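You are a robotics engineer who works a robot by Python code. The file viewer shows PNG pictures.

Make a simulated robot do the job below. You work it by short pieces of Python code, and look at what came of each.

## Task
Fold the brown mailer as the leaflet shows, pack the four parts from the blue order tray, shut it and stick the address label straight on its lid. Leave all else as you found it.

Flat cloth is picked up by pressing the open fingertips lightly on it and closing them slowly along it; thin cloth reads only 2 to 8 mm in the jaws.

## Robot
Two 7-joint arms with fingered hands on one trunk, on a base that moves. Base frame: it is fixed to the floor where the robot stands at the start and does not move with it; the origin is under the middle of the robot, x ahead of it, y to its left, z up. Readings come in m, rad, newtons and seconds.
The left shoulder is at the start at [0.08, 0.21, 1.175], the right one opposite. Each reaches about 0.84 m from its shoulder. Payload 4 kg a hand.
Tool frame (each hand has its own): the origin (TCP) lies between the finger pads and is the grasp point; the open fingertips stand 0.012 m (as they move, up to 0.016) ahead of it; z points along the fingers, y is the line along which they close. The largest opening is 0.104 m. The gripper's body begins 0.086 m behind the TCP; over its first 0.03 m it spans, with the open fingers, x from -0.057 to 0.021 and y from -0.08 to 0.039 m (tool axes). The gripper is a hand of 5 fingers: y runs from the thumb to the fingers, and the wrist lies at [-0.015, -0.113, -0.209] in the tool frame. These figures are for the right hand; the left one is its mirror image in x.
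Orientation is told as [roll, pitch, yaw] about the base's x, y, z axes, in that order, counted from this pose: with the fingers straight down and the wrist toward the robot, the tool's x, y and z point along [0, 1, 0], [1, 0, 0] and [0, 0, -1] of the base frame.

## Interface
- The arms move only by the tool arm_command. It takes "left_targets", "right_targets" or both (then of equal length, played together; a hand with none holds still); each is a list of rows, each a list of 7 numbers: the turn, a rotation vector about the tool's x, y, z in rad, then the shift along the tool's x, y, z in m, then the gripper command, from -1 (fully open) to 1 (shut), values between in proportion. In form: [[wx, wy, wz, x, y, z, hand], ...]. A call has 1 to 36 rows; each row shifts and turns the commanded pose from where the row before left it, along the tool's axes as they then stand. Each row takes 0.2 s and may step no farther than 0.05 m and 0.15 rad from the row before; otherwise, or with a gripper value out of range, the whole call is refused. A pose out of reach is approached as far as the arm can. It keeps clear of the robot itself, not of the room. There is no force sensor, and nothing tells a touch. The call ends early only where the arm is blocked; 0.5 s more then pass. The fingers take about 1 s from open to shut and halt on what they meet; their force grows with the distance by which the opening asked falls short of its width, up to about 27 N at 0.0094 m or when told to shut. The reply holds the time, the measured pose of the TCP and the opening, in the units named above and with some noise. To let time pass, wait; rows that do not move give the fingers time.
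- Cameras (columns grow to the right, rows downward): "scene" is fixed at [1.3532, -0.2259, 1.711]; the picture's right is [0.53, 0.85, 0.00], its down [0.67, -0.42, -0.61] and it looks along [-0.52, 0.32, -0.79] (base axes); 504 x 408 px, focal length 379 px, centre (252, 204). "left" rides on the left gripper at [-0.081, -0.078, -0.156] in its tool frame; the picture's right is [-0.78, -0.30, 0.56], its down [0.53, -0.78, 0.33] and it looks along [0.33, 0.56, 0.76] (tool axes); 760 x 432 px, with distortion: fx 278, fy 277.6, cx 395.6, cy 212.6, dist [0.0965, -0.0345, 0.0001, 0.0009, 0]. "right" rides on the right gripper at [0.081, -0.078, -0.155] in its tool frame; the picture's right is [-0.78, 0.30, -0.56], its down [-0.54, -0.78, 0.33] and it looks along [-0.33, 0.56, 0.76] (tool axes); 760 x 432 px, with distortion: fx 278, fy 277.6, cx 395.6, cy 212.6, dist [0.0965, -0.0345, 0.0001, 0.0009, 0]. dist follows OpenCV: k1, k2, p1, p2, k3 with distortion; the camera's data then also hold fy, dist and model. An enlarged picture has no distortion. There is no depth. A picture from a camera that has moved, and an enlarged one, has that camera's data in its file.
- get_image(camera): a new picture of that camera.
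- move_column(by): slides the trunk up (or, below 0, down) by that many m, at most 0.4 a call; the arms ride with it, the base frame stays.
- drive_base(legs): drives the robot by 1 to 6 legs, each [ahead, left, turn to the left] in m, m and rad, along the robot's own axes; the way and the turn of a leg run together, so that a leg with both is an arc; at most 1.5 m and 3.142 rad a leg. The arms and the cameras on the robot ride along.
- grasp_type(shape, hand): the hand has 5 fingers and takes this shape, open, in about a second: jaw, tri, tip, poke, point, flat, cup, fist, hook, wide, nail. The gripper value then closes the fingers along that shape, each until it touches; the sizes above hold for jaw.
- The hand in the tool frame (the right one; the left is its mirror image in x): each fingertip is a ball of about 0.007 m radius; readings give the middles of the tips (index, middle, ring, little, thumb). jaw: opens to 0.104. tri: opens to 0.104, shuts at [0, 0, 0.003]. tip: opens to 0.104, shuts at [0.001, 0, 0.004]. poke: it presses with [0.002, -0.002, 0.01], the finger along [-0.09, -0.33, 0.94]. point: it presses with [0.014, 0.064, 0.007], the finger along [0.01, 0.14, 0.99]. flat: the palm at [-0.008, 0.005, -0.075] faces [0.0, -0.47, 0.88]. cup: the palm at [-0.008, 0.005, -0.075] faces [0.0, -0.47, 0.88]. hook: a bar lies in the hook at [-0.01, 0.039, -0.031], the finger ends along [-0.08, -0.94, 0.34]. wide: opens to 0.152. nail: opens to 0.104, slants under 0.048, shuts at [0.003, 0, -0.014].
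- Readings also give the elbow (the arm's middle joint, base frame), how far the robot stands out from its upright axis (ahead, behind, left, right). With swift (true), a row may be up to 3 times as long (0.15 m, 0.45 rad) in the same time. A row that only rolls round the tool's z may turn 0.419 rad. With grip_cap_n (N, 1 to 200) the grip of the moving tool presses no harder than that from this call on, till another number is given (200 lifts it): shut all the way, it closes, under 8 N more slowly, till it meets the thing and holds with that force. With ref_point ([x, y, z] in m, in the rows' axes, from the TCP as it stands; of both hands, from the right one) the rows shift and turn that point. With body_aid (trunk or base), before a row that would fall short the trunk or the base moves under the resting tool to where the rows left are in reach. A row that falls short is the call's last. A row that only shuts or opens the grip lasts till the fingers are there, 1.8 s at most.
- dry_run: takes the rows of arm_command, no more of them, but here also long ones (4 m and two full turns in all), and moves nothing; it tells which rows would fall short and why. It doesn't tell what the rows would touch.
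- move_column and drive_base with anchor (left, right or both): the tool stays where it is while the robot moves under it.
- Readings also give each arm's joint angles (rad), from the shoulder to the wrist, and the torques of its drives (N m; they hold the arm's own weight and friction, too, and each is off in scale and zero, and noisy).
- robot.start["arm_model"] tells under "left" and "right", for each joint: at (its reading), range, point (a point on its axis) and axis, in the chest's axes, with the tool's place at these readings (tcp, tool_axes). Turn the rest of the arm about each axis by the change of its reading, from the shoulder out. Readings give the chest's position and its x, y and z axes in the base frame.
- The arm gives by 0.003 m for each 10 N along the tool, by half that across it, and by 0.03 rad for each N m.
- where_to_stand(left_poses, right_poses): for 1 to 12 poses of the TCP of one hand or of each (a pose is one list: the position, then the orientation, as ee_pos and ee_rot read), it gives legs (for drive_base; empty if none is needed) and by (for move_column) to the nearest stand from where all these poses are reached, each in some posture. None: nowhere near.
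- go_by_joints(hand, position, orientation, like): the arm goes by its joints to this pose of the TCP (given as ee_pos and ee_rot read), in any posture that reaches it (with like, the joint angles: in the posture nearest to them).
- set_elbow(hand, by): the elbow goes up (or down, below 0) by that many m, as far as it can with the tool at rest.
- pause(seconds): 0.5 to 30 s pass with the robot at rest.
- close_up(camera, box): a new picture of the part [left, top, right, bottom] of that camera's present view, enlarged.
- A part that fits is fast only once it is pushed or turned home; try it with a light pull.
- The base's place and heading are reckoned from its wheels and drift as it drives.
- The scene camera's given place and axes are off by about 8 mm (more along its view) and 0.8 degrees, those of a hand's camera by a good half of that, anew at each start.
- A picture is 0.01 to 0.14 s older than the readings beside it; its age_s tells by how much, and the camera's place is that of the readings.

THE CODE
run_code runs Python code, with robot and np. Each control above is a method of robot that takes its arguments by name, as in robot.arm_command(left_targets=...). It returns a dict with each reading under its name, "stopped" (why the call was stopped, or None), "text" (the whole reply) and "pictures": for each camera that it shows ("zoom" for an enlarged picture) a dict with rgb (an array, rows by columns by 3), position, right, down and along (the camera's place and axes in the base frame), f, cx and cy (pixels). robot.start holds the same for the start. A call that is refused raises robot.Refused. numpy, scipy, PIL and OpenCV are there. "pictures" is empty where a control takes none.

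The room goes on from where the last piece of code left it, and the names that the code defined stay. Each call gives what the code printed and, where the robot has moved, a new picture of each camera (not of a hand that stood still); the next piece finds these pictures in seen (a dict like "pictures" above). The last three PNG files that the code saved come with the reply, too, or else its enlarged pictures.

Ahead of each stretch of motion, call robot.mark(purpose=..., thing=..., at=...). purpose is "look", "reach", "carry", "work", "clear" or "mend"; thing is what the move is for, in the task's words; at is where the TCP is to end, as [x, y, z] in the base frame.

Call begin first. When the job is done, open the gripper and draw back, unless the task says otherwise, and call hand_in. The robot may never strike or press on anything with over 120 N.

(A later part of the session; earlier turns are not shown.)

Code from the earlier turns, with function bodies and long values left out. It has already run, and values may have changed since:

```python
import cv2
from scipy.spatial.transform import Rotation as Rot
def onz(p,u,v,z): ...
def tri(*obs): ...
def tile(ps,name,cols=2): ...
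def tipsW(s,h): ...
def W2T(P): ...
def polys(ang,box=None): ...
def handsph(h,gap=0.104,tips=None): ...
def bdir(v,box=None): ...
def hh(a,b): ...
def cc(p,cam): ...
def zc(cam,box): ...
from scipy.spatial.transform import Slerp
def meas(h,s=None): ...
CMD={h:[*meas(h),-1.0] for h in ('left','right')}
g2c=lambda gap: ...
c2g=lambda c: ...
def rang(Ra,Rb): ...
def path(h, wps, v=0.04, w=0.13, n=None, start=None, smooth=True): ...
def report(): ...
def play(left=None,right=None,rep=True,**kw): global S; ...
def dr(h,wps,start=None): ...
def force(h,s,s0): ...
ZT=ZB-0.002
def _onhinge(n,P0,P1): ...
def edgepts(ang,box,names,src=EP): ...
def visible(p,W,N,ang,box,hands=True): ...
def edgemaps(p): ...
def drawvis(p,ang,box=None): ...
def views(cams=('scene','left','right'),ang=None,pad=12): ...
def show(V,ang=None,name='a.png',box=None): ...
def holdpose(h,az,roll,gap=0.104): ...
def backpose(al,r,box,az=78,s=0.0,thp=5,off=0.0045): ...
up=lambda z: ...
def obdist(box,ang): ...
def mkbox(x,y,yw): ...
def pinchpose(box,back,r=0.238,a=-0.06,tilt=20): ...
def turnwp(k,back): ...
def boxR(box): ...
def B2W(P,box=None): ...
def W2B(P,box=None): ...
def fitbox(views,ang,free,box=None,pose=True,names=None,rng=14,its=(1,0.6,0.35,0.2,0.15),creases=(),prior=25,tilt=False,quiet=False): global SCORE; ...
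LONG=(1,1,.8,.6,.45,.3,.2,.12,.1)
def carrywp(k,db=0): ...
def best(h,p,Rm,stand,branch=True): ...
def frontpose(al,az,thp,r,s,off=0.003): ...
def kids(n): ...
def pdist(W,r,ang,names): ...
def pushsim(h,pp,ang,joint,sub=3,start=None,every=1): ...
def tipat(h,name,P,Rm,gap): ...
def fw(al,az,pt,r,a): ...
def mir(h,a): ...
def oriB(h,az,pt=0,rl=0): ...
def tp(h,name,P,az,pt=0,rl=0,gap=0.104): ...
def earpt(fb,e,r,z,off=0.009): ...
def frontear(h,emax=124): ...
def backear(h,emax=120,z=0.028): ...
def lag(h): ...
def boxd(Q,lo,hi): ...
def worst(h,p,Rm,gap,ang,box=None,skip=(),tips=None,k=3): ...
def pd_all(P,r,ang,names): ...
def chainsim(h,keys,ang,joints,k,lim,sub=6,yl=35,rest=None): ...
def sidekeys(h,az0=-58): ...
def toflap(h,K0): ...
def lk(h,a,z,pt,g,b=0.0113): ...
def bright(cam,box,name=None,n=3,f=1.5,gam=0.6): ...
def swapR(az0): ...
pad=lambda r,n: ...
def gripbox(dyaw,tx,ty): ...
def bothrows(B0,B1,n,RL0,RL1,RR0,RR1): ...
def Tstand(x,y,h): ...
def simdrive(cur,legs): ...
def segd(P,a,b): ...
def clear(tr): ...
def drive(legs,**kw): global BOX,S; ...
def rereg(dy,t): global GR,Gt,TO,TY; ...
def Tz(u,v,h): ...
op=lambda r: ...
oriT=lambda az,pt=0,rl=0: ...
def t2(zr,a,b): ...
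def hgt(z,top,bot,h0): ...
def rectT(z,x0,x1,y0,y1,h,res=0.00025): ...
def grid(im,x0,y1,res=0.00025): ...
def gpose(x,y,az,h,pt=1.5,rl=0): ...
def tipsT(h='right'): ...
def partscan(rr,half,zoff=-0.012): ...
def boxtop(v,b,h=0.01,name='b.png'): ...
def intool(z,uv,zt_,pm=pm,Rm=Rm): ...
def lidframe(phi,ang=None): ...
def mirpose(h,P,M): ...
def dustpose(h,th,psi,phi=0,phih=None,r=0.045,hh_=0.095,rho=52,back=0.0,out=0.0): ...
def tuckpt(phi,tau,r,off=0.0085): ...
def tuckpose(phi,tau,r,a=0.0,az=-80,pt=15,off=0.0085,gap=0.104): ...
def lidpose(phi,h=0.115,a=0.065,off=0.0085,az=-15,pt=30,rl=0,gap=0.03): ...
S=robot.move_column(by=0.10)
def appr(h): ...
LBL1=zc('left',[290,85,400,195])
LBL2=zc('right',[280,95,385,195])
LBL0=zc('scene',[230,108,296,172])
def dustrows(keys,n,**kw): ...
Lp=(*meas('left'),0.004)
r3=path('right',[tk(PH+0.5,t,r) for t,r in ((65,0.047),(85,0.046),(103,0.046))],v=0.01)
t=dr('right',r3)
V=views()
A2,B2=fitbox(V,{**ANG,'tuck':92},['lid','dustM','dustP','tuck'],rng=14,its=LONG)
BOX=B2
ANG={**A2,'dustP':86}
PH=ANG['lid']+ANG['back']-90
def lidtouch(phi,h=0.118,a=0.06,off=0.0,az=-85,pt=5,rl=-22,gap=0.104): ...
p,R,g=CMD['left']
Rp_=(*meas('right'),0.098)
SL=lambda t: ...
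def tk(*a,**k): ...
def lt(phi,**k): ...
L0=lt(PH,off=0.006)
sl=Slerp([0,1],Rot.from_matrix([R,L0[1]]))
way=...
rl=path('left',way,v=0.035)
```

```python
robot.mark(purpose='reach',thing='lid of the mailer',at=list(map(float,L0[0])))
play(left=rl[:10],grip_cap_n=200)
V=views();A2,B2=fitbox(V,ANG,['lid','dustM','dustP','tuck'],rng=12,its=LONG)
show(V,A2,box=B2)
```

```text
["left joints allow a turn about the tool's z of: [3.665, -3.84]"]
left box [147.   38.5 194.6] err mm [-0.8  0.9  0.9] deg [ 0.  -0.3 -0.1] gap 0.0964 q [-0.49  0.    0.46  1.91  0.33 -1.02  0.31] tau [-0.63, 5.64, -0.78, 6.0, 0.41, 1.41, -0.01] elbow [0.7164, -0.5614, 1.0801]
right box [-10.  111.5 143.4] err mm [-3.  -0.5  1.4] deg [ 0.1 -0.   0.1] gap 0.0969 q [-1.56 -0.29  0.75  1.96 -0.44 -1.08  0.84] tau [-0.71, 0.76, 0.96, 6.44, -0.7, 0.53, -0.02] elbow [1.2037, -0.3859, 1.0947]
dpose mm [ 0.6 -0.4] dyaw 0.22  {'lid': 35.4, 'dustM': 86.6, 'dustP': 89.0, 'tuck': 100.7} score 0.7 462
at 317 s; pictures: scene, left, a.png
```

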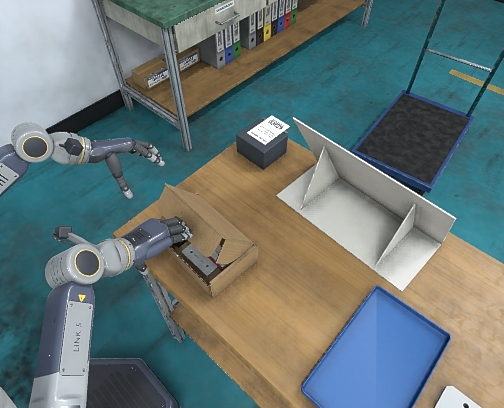

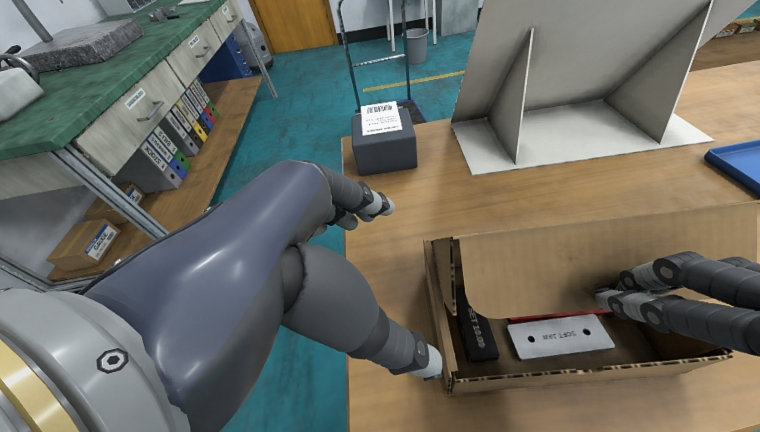

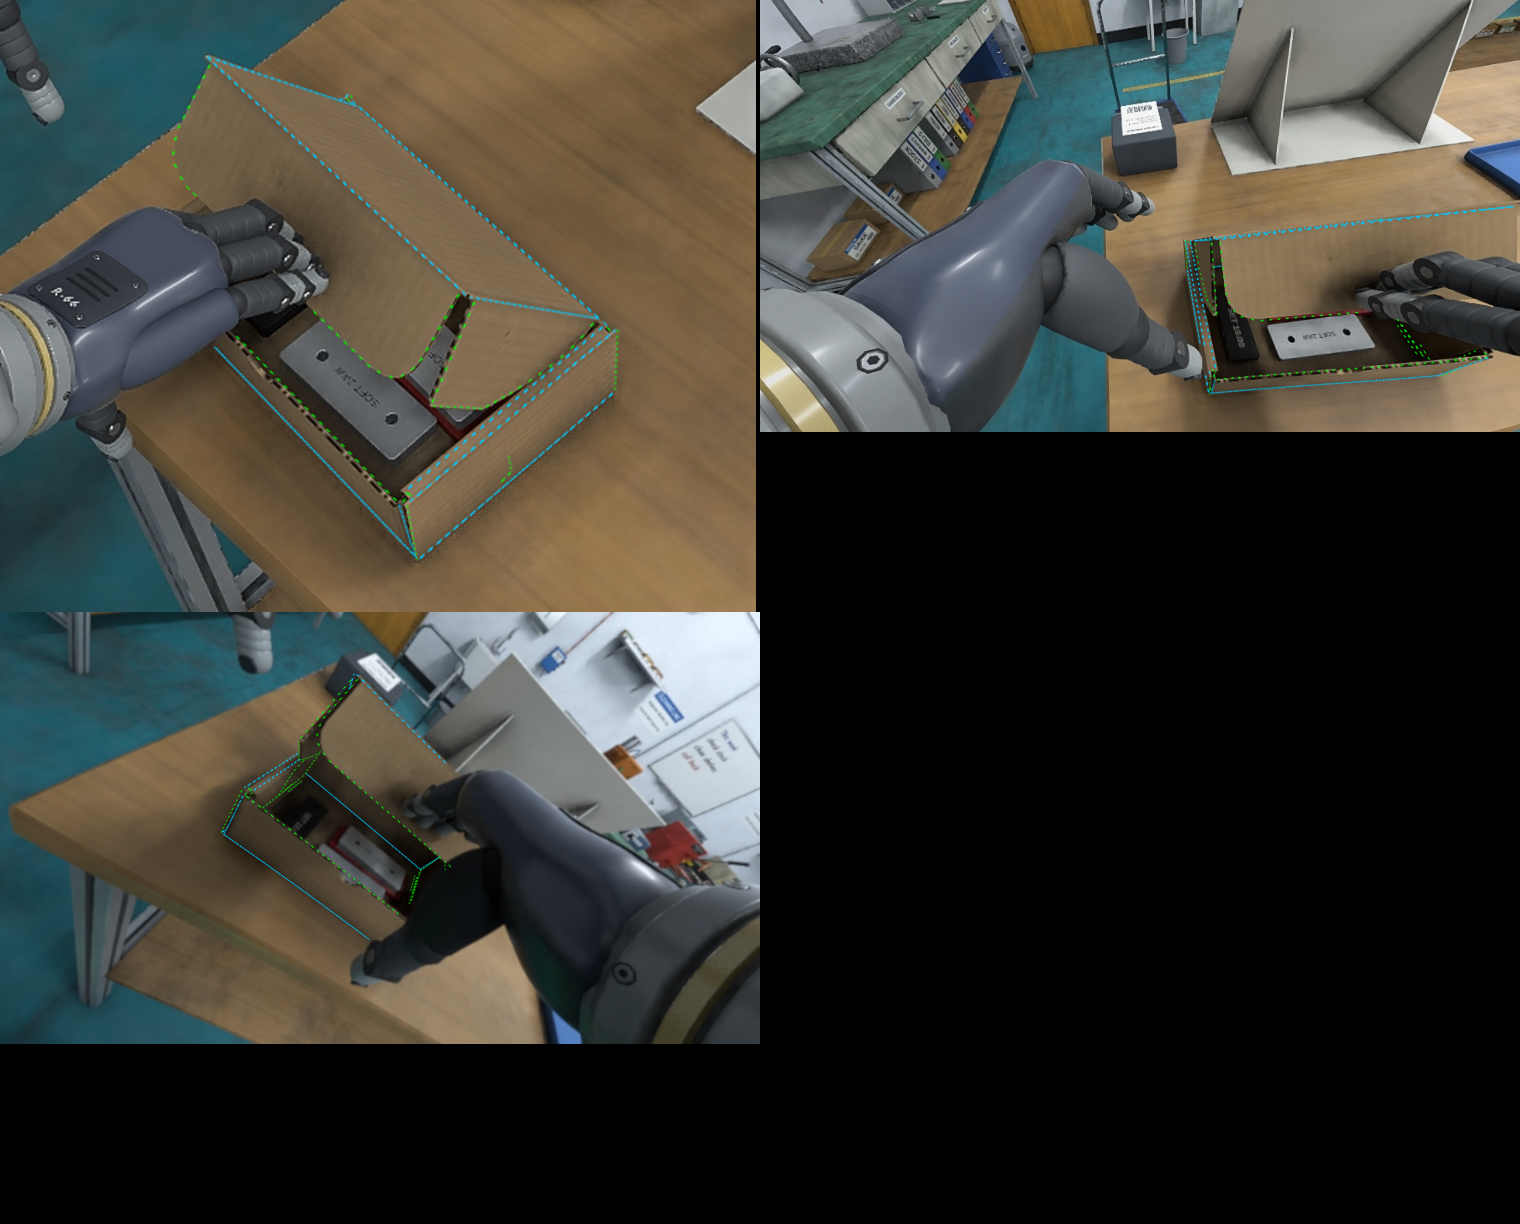

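```python
BOX={'p':(BOX['p']+B2['p'])/2,'yaw':(BOX['yaw']+B2['yaw'])/2};BY=np.degrees(BOX['yaw']);ANG=A2
play(left=rl[10:],rep=False)
fs=np.linspace(38,58,8)
rl2=[lt(f) for f in fs];rr2=[tk(f+0.5,min(107,104+i),0.046) for i,f in enumerate(fs)]
robot.mark(purpose='work',thing='lid of the mailer',at=list(map(float,lt(90)[0])))
play(left=rl2,right=rr2)
V=views();A2,B2=fitbox(V,{**ANG,'lid':56,'tuck':104},['lid','dustM','dustP','tuck','front','back'],rng=10,its=LONG)
show(V,A2,box=B2)
P=polys(A2,B2);print(W2B(P['tuck'][3:7],B2).round(4),W2B(P['front'],B2).round(4))
for h in ('left','right'): print(np.array([W2B(np.array(t),B2) for t in tipsW(S,h)]).round(4))
```

```text
["left joints allow a turn about the tool's z of: [3.491, -3.316]"]
["left joints allow a turn about the tool's z of: [3.665, -3.491]", "right joints allow a turn about the tool's z of: [1.222, -0.698]"]
left box [ 46.8  83.1 146.9] err mm [0.3 1.7 2.5] deg [ 0.  -0.  -0.2] gap 0.098 q [-0.67 -0.02  0.27  1.84  0.1  -1.    0.46] tau [-0.78, 4.58, -0.48, 5.57, 0.38, 0.73, -0.06] elbow [0.7086, -0.5712, 1.0809]
right box [ -9.1 130.2  94.1] err mm [-1.8  0.1  1.9] deg [ 0.1 -0.1  0. ] gap 0.0974 q [-1.52 -0.37  0.6   1.85 -0.56 -0.99  1.08] tau [-0.43, 1.02, 1.14, 6.79, -1.03, 0.41, -0.04] elbow [1.2281, -0.3846, 1.1061]
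dpose mm [-0.1  0.6] dyaw -0.08  {'lid': 56.0, 'dustM': 88.1, 'dustP': 89.2, 'tuck': 105.4, 'front': 88.3, 'back': 91.5} score 0.66 288
[[ 0.094   0.0674  0.0923]
 [ 0.079   0.069   0.0869]
 [-0.079   0.069   0.0869]
 [-0.094   0.0674  0.0923]] [[-0.1126  0.0746  0.    ]
 [ 0.1126  0.0746  0.    ]
 [ 0.1126  0.0767  0.0698]
 [-0.1126  0.0767  0.0698]]
[[0.04   0.0246 0.151 ]
 [0.0553 0.0235 0.1434]
 [0.072  0.0226 0.1402]
 [0.0938 0.0264 0.1509]
 [0.0463 0.1418 0.1408]]
[[ 0.0067  0.0746  0.1067]
 [-0.0106  0.0709  0.1063]
 [-0.0265  0.0682  0.1084]
 [-0.0427  0.0738  0.1266]
 [-0.0193  0.1861  0.0771]]
at 324 s; pictures: scene, right, left, a.png
```

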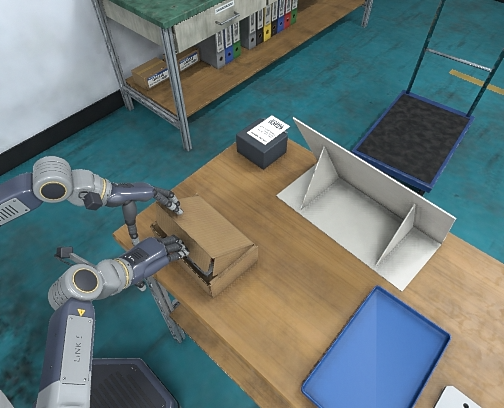

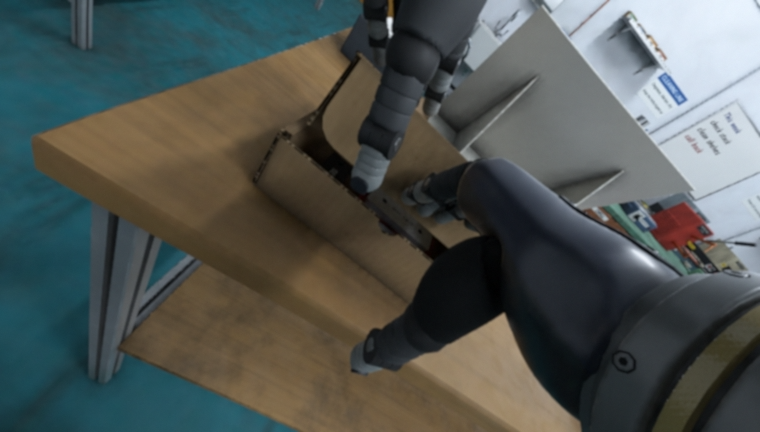

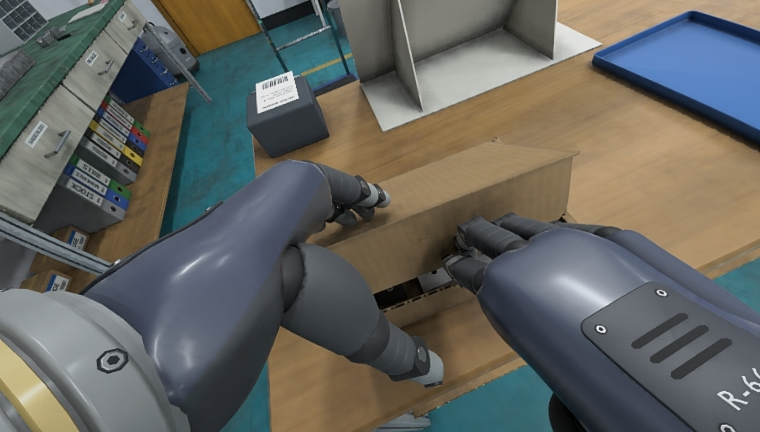

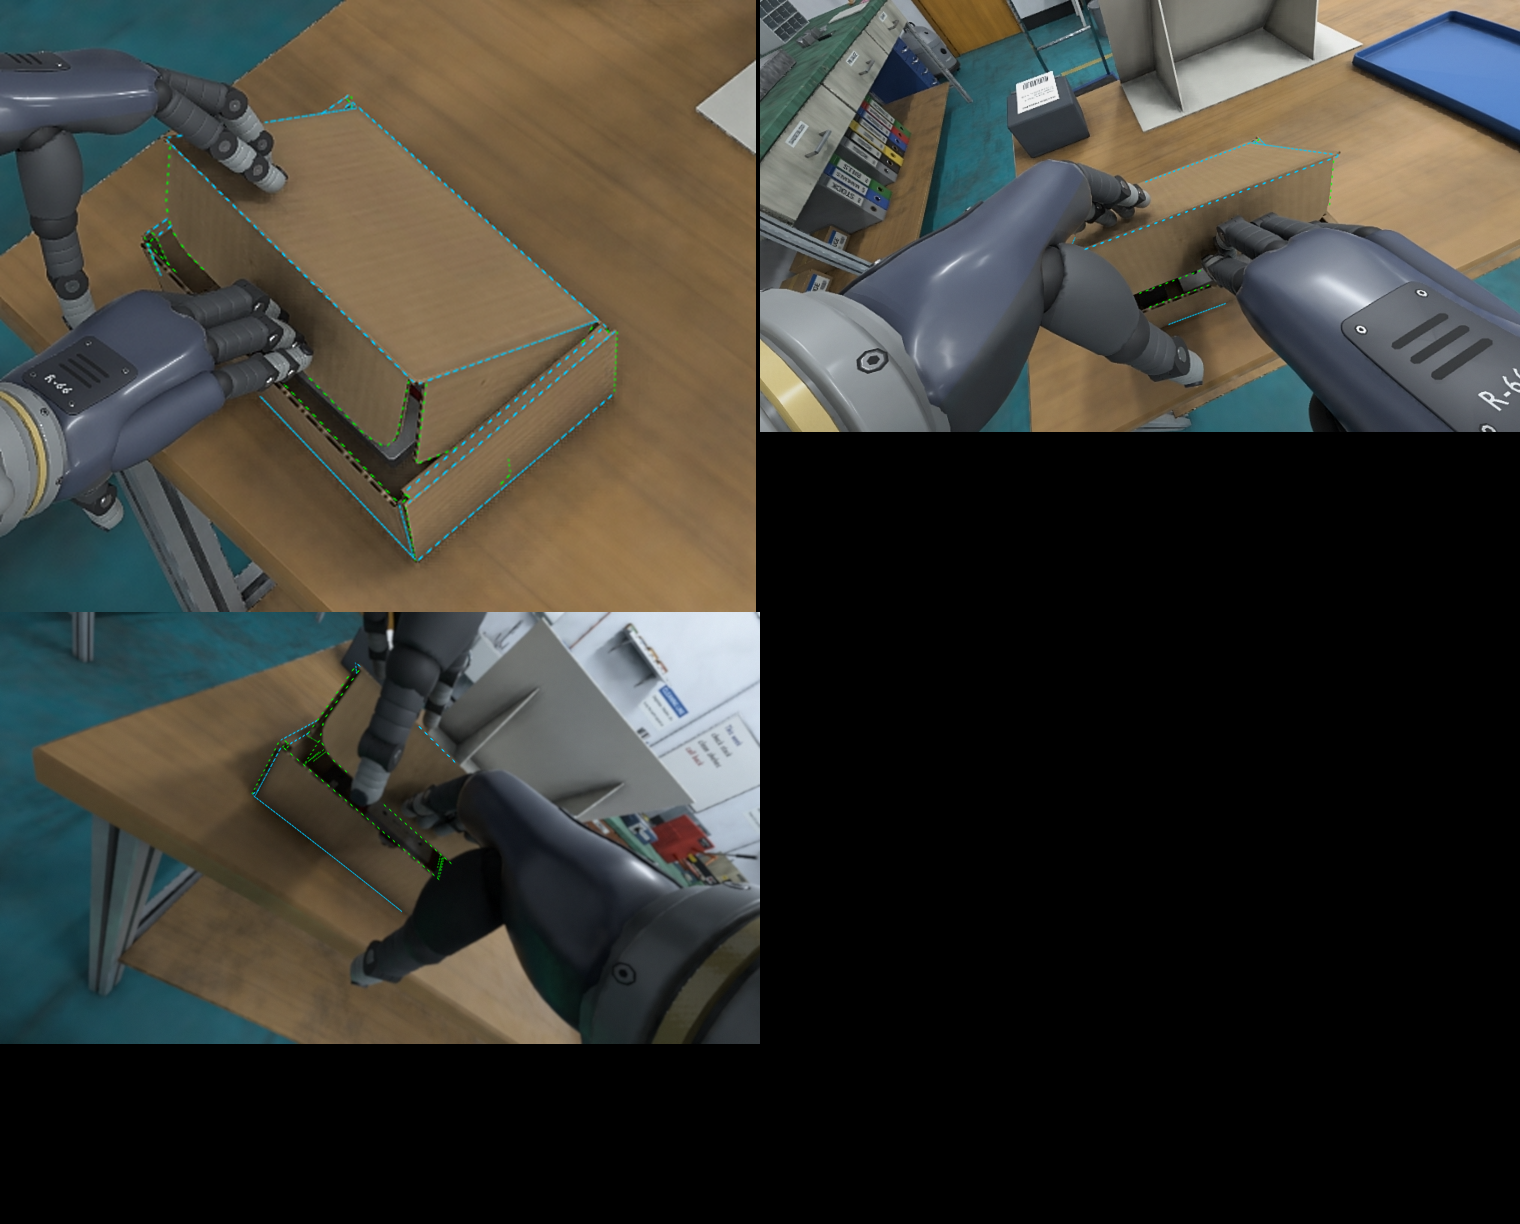

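```python
ANG=A2
fs=np.linspace(60,70.5,5)
rl2=[lt(f) for f in fs];rr2=[tk(f+0.3,106,r) for f,r in zip(fs,np.linspace(0.0455,0.039,5))]
play(left=rl2,right=rr2)
V=views();A2,B2=fitbox(V,{**ANG,'lid':68,'tuck':104},['lid','tuck','front','back'],rng=8,its=LONG)
show(V,A2,box=B2)
P=polys(A2,B2);print(W2B(P['tuck'][3:7],B2).round(4))
for h in ('left','right'): print(np.array([W2B(np.array(t),B2) for t in tipsW(S,h)]).round(4))
```

```text
["left joints allow a turn about the tool's z of: [3.665, -3.491]", "right joints allow a turn about the tool's z of: [1.222, -0.698]"]
left box [ 46.5  95.7 125.9] err mm [-0.1  1.4  3.1] deg [ 0.3 -0.   0. ] gap 0.098 q [-0.68 -0.08  0.25  1.82  0.09 -0.91  0.49] tau [-0.51, 2.69, -0.23, 4.7, 0.15, 0.56, 0.01] elbow [0.7016, -0.5863, 1.0844]
right box [ -9.7 132.4  67.9] err mm [-2.4 -2.  -0.1] deg [-0.1  0.1 -0.1] gap 0.0974 q [-1.51 -0.37  0.56  1.78 -0.62 -0.94  1.15] tau [-0.43, 0.24, 1.59, 8.04, -1.14, 0.57, -0.07] elbow [1.2285, -0.3807, 1.1084]
dpose mm [1.2 0.4] dyaw 0.38  {'lid': 89.3, 'tuck': 83.6, 'front': 87.3, 'back': 87.3} score 0.62 208
[[ 0.094   0.0774  0.021 ]
 [ 0.079   0.0783  0.0155]
 [-0.079   0.0783  0.0155]
 [-0.094   0.0774  0.021 ]]
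[[0.039  0.037  0.1303]
 [0.0542 0.0358 0.1227]
 [0.0701 0.0344 0.1207]
 [0.0928 0.0385 0.1301]
 [0.0458 0.1542 0.1195]]
[[ 0.0054  0.0768  0.0804]
 [-0.0119  0.0732  0.0799]
 [-0.0272  0.0716  0.0836]
 [-0.0442  0.0764  0.1001]
 [-0.0195  0.1886  0.051 ]]
at 328 s; pictures: scene, right, left, a.png
```

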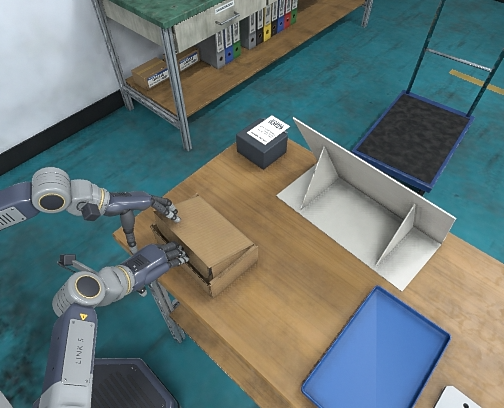

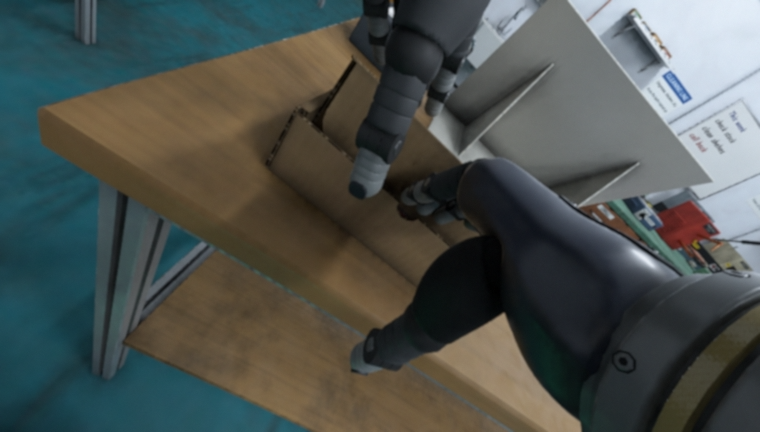

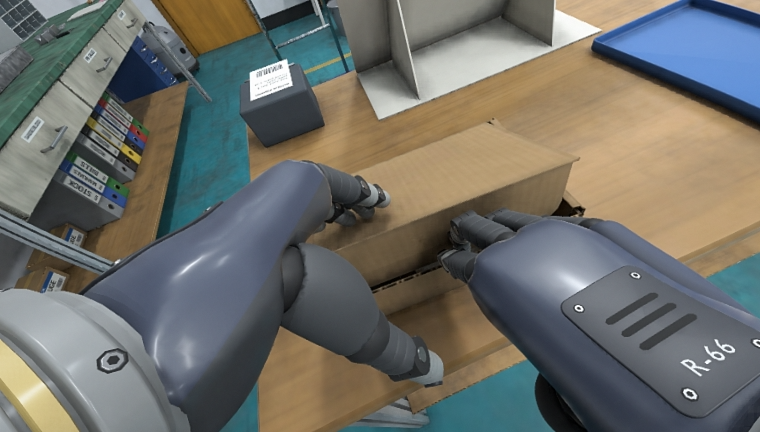

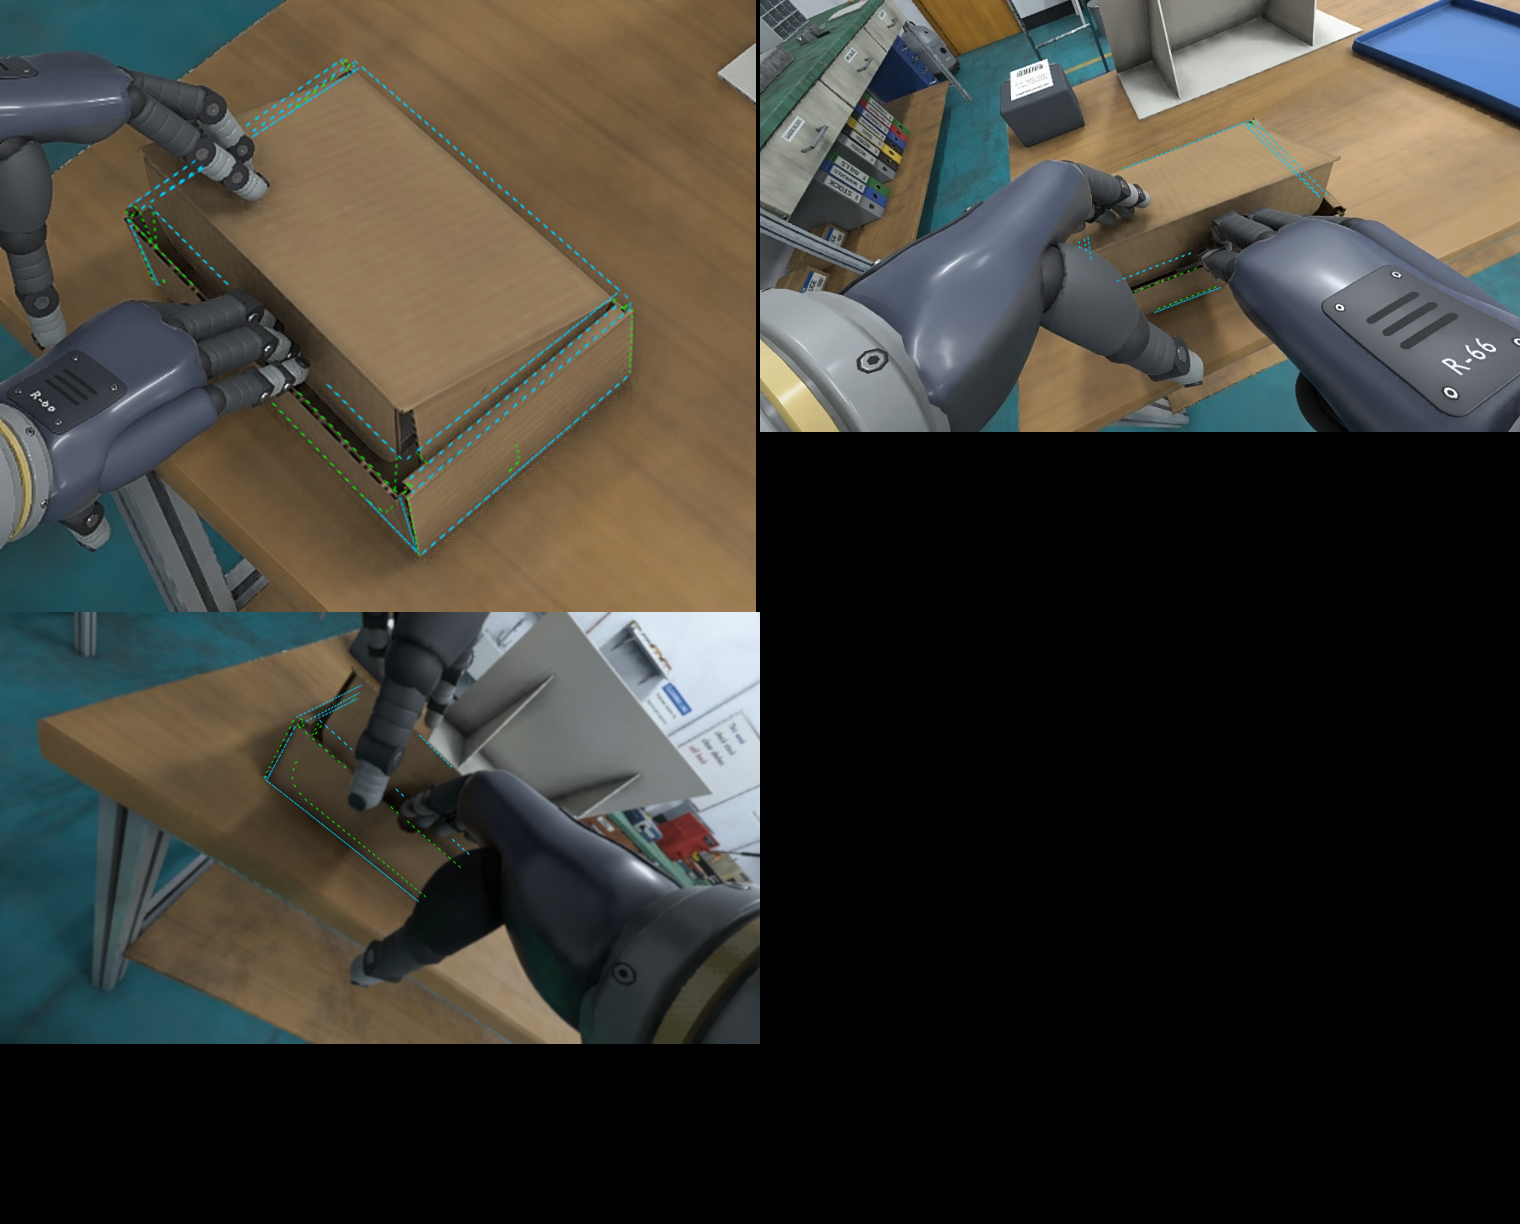

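```python
A2,B2=fitbox(V,{**ANG,'lid':67,'tuck':105},['lid','tuck'],rng=4)
P=polys(A2,B2);print(W2B(P['tuck'][3:7],B2).round(4))
assert W2B(P['tuck'][4],B2)[2]<0.066
p,R,g=CMD['right']
rw=[(p+bdir([-0.004,0.018,0.008]),R,g,0.01),(p+bdir([-0.05,0.04,0.035]),R,g,0.025),(B2W([-0.17,0.15,0.14]),oriB('right',-70,15,0),g2c(0.07),0.035)]
rr=path('right',rw)
fs=np.r_[71,72.5,np.linspace(75,90.5,8)]
rl=[lt(f) for f in fs]
n=max(len(rr),len(rl));print(min(hh((*a[:2],0.104),(*b[:2],0.1)) for a,b in zip(pad(rl,n),pad(rr,n))))
play(left=rl,right=rr)
V=views();A2,B2=fitbox(V,{**ANG,'lid':88,'tuck':88,'dustM':88,'dustP':88},['lid','front','back'],rng=5)
show(V,A2,box=B2)
print(np.array([W2B(np.array(t),B2) for t in tipsW(S,'left')]).round(4))
```

```text
dpose mm [0.3 1. ] dyaw 0.17  {'lid': 68.1, 'tuck': 106.3} score 0.85 207
[[ 0.094   0.0678  0.0624]
 [ 0.079   0.0682  0.0568]
 [-0.079   0.0682  0.0568]
 [-0.094   0.0678  0.0624]]
(np.float64(31.8), 'th', 'idx')
["left joints allow a turn about the tool's z of: [3.316, -3.491]", "right joints allow a turn about the tool's z of: [2.094, -0.175]"]
left box [ 46.5 106.8  85.2] err mm [-0.1  2.   1.6] deg [-0.1  0.1  0.1] gap 0.098 q [-0.69 -0.14  0.22  1.73  0.07 -0.77  0.53] tau [-0.68, 3.92, -0.38, 5.34, 0.11, 0.99, 0.02] elbow [0.693, -0.605, 1.0859]
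right box [-170.9  149.4  139.8] err mm [-0.9 -0.6 -0.2] deg [-0.2 -0.  -0. ] gap 0.0696 q [-1.41 -1.12  0.68  2.11 -0.21 -0.5   1.13] tau [-0.81, -5.56, 2.9, 5.75, -0.47, 0.45, 0.0] elbow [1.3824, -0.3688, 1.2636]
dpose mm [-0.9  0.2] dyaw 0.76  {'lid': 88.7, 'front': 91.1, 'back': 91.2} score 0.77 338
[[0.0414 0.048  0.0893]
 [0.0567 0.0467 0.0817]
 [0.0723 0.0462 0.0786]
 [0.0952 0.0492 0.0893]
 [0.0489 0.1652 0.0792]]
at 333 s; pictures: scene, right, left, a.png
```

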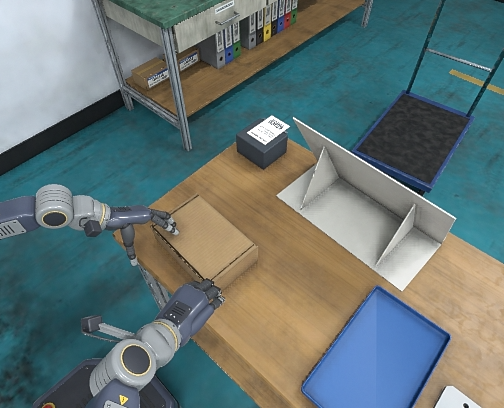

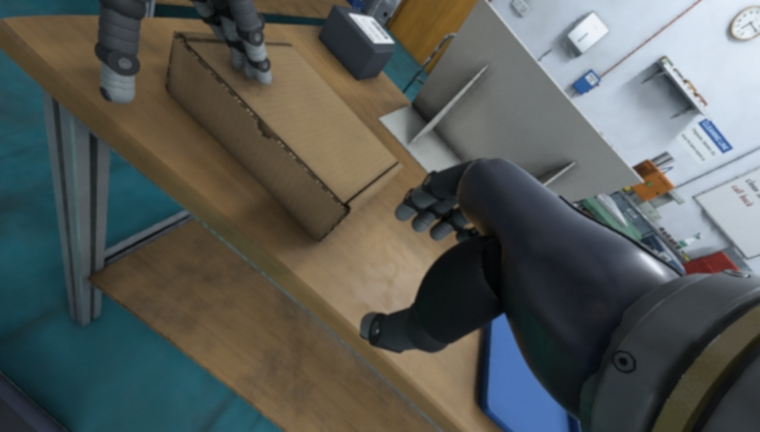

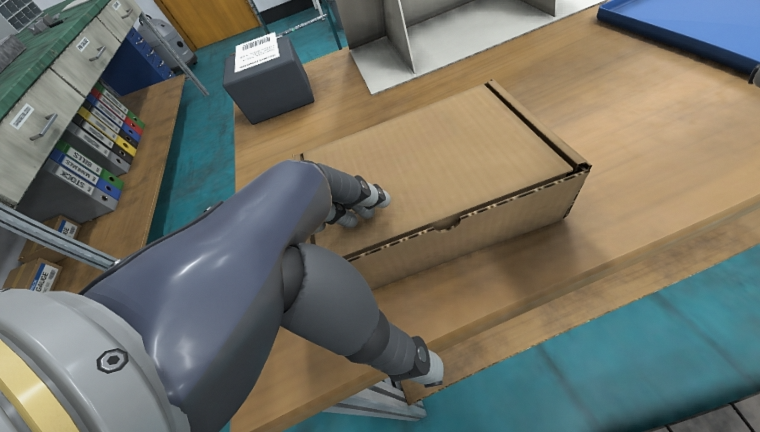

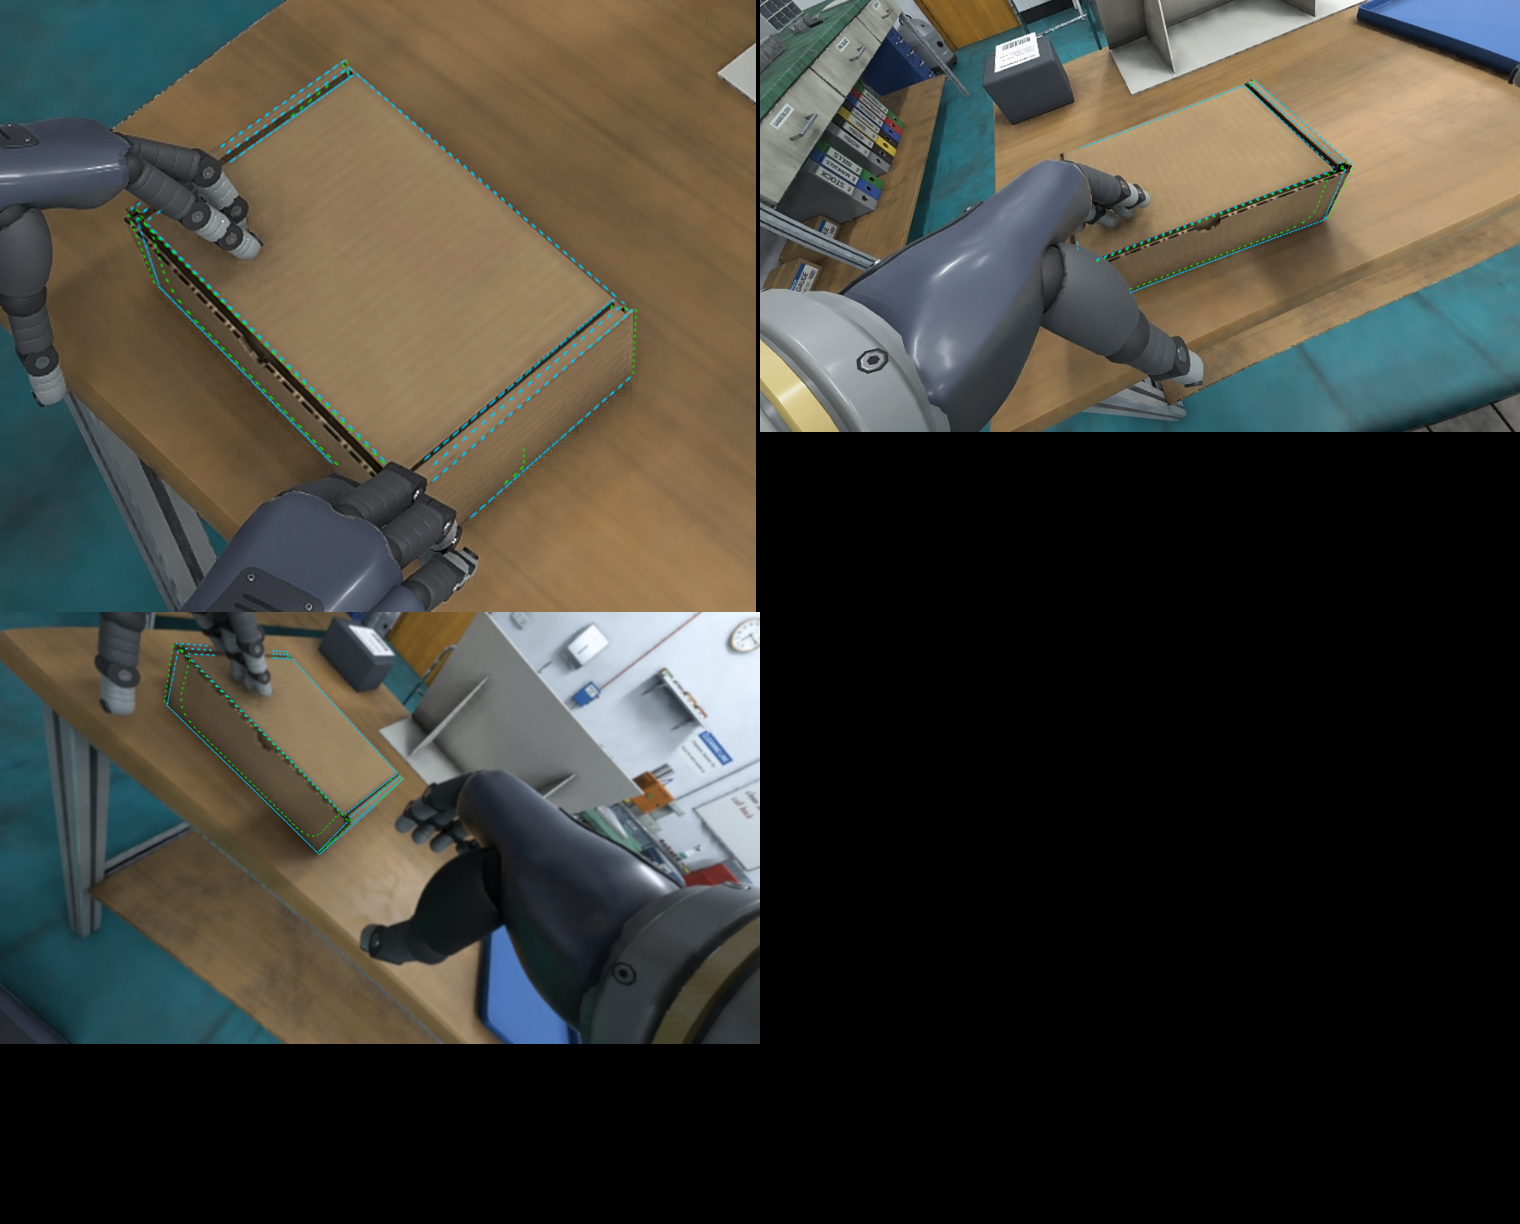

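```python
p,R,g=CMD['left']
play(left=[(p-[0,0,0.003],R,g),(p-[0,0,0.006],R,g)],rep=False)
S=robot.pause(seconds=3);report()
print(np.array([W2B(np.array(t),B2) for t in tipsW(S,'left')]).round(4))
f=1.3
obs={'near-left':[(194,206),(361,272),(313,275)],'near-right':[(345,304),(622,289),(499,275)],'far-right':[(552,152),(555,87),(647,75)],'far-left':[(402,61),(327,60),(471,86)],
     'bar left':[(332,80),(294,99),(416,126)],'bar right':[(533,204),(604,133),(648,115)],'top near-right':[(338,372),(705,352),(514,336)],'top near-left':[(105,218),(293,338),(231,330)],'top far-right':[(533,222),(633,152),(664,136)],'foot near-right':[(333,512),(657,528),(607,505)]}
LP={}
for k,v in obs.items():
    X,e=tri(*[(z,u/f,w/f) for z,(u,w) in zip((LBL0,LBL1,LBL2),v)]);LP[k]=X;print(k,((W2T(X)-[0,0,ZT])*1000).round(1),e)
C=np.array([LP[k] for k in ('near-left','near-right','far-right','far-left')]);print(np.linalg.norm(C-np.roll(C,-1,0),axis=1))
```

```text
["left joints allow a turn about the tool's z of: [3.316, -3.491]"]
left box [ 45.1 106.   80.8] err mm [-1.5  1.2  3.2] deg [ 0.4  0.2 -0. ] gap 0.098 q [-0.69 -0.14  0.22  1.72  0.07 -0.74  0.53] tau [-0.59, 2.44, -0.23, 4.9, -0.11, 0.64, 0.13] elbow [0.6923, -0.6076, 1.088]
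right box [-169.3  148.8  139.2] err mm [ 0.7 -1.2 -0.8] deg [-0.1  0.  -0. ] gap 0.0696 q [-1.42 -1.12  0.68  2.11 -0.21 -0.5   1.12] tau [-0.66, -5.65, 2.77, 5.92, -0.52, 0.43, -0.02] elbow [1.3827, -0.3671, 1.2655]
[[0.0399 0.0472 0.0853]
 [0.0551 0.0459 0.0777]
 [0.0717 0.0445 0.0749]
 [0.0937 0.0483 0.0853]
 [0.0476 0.1643 0.0743]]
near-left [ 51.  484.6  69.9] [0.002, 0.0018, 0.001]
near-right [127.9 481.9  70.2] [0.0022, 0.0021, 0.0014]
far-right [131.7 597.   70.4] [0.0022, 0.0022, 0.0013]
far-left [ 54.6 599.3  70.6] [0.0018, 0.0019, 0.0006]
bar left [ 41.7 574.3  69.8] [0.0025, 0.002, 0.0015]
bar right [143.6 570.6  69.7] [0.0026, 0.0024, 0.0012]
top near-right [147.5 454.6  68.5] [0.0017, 0.0023, 0.0013]
top near-left [ 29.6 459.2  66.9] [0.0018, 0.0008, 0.0014]
top far-right [151.6 562.2  68.3] [0.0024, 0.0024, 0.0027]
foot near-right [148.7 454.2  -3.9] [0.0023, 0.0012, 0.0018]
[0.077  0.1151 0.0771 0.1148]
at 337 s; pictures: scene, left
```

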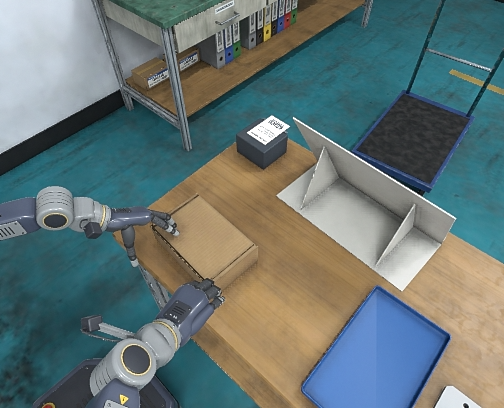

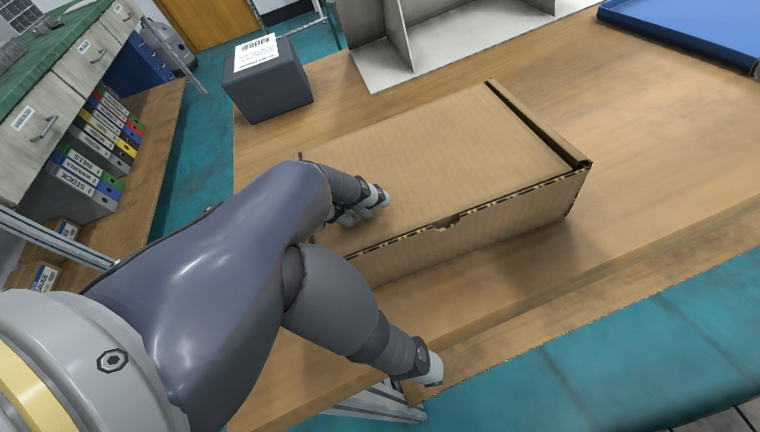

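```python
BOX=B2;BY=np.degrees(BOX['yaw']);ANG={**A2,'front':87.5,'lid':89,'back':91.2}
p,R,g=CMD['left']
lw=[(p+[0,0,0.02],R,g,0.01),(B2W([0.12,0.17,0.16]),oriB('left',-75,20,12),g2c(0.06),0.035)]
robot.mark(purpose='clear',thing='lid of the mailer',at=list(map(float,lw[-1][0])))
play(left=path('left',lw))
V=views();A2,B2=fitbox(V,ANG,['lid','back'],rng=4)
zs=zc('scene',[145,188,265,300]);zl=zc('left',[330,40,620,280]);zr=zc('right',[150,15,410,250])
tile([cv2.resize(z['rgb'],None,fx=1.3,fy=1.3,interpolation=cv2.INTER_CUBIC) for z in (zs,zl,zr)],'a.png',2)
ps=cc(robot.get_image(camera='scene')['pictures']['scene'],'scene')
for n,uv,z in [('bench leg',(189,149),0),('bench leg2',(133,109),0),('bench top corner',(168,33),0.87),('trolley',(430,193),0.2),('trolley2',(356,152),0.2),('trolley3',(402,92),0.2)]: print(n,W2T(onz(ps,*uv,z)).round(3))
```

```text
["left joints allow a turn about the tool's z of: [0.873, -1.571]"]
left box [119.6 170.2 159.6] err mm [-0.4  0.2 -0.4] deg [-0.2 -0.2 -0. ] gap 0.0594 q [-0.76 -0.58  0.27  2.15  0.   -0.59  0.42] tau [-0.11, -1.12, 0.1, 6.08, -0.14, 1.48, 0.09] elbow [0.6408, -0.717, 1.1401]
right box [-166.2  150.8  139.3] err mm [ 1.  -1.2 -0.7] deg [-0.2 -0.  -0. ] gap 0.0696 q [-1.42 -1.12  0.68  2.11 -0.21 -0.5   1.12] tau [-0.88, -5.66, 2.73, 5.93, -0.51, 0.41, -0.04] elbow [1.3808, -0.3712, 1.2653]
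dpose mm [-0.2 -1. ] dyaw 0.12  {'lid': 87.8, 'back': 91.9} score 0.75 377
bench leg [-0.835  0.883 -0.   ]
bench leg2 [-1.435  0.892 -0.   ]
bench top corner [-0.676  0.771  0.87 ]
trolley [0.508 1.369 0.2  ]
trolley2 [0.061 1.372 0.2  ]
trolley3 [-0.017  2.05   0.2  ]
at 340 s; pictures: scene, left, a.png
```

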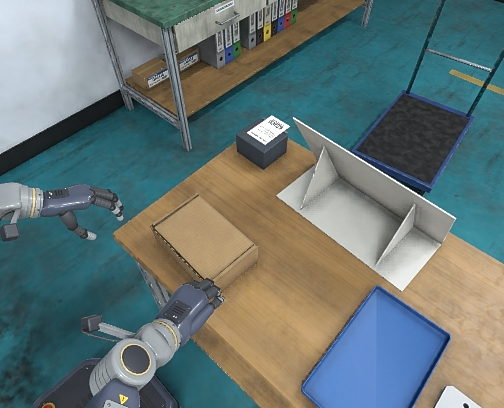

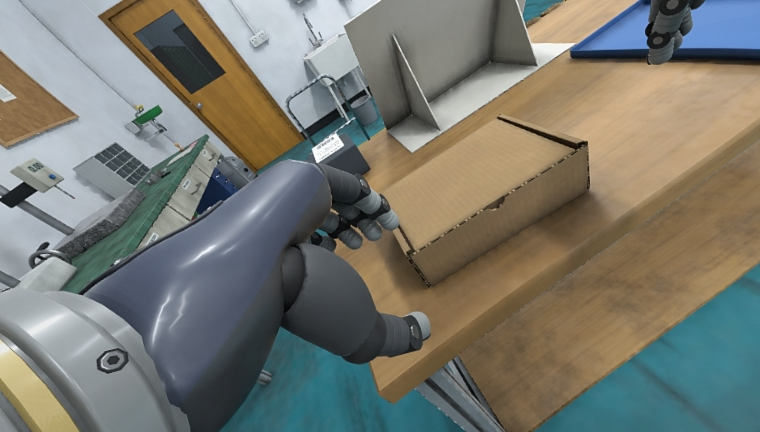

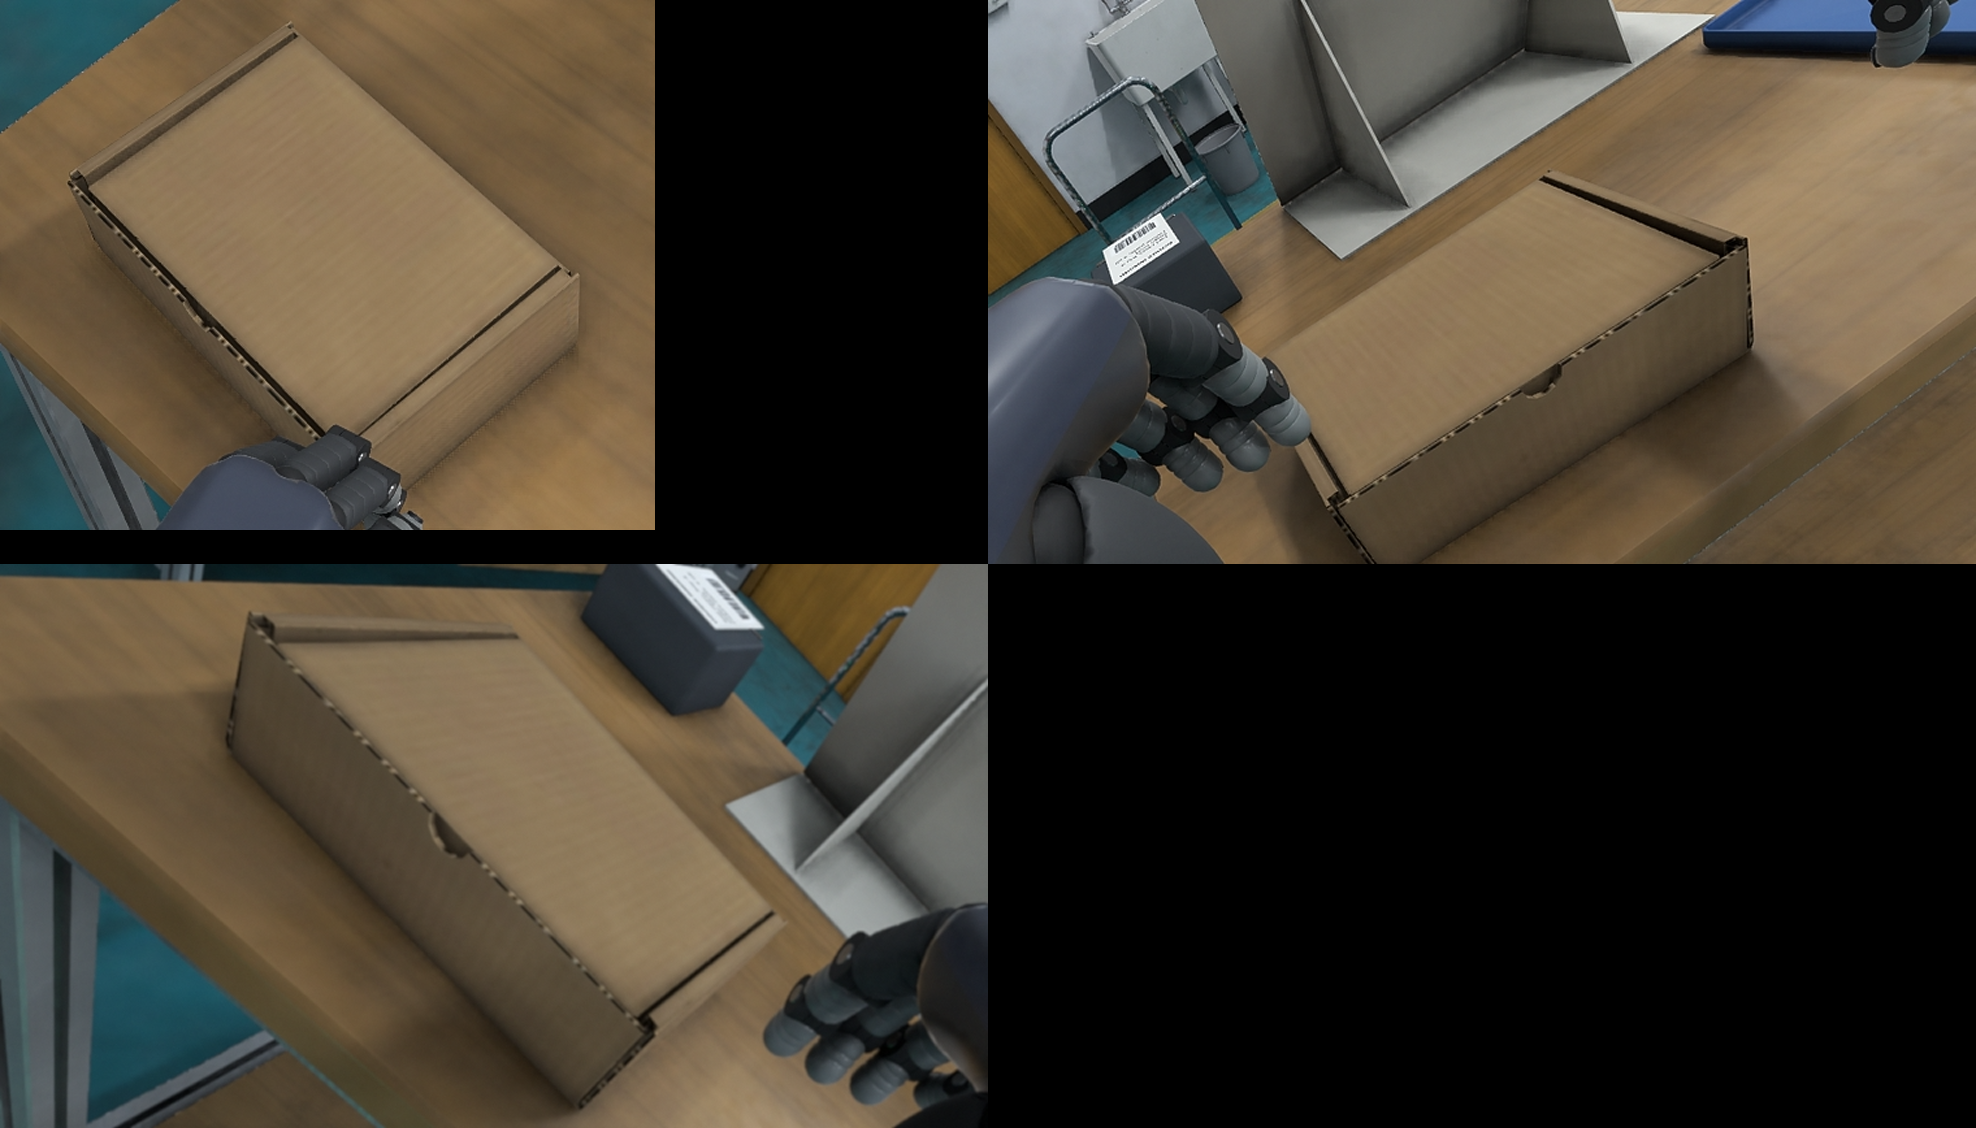

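```python
import inspect
r=robot.get_image(camera='scene')
from PIL import Image
Image.fromarray(r['pictures']['scene']['rgb']).resize((1008,816)).save('sc.png')
print(r['text'])
```

```text
taken
at 340 s; pictures: sc.png
```

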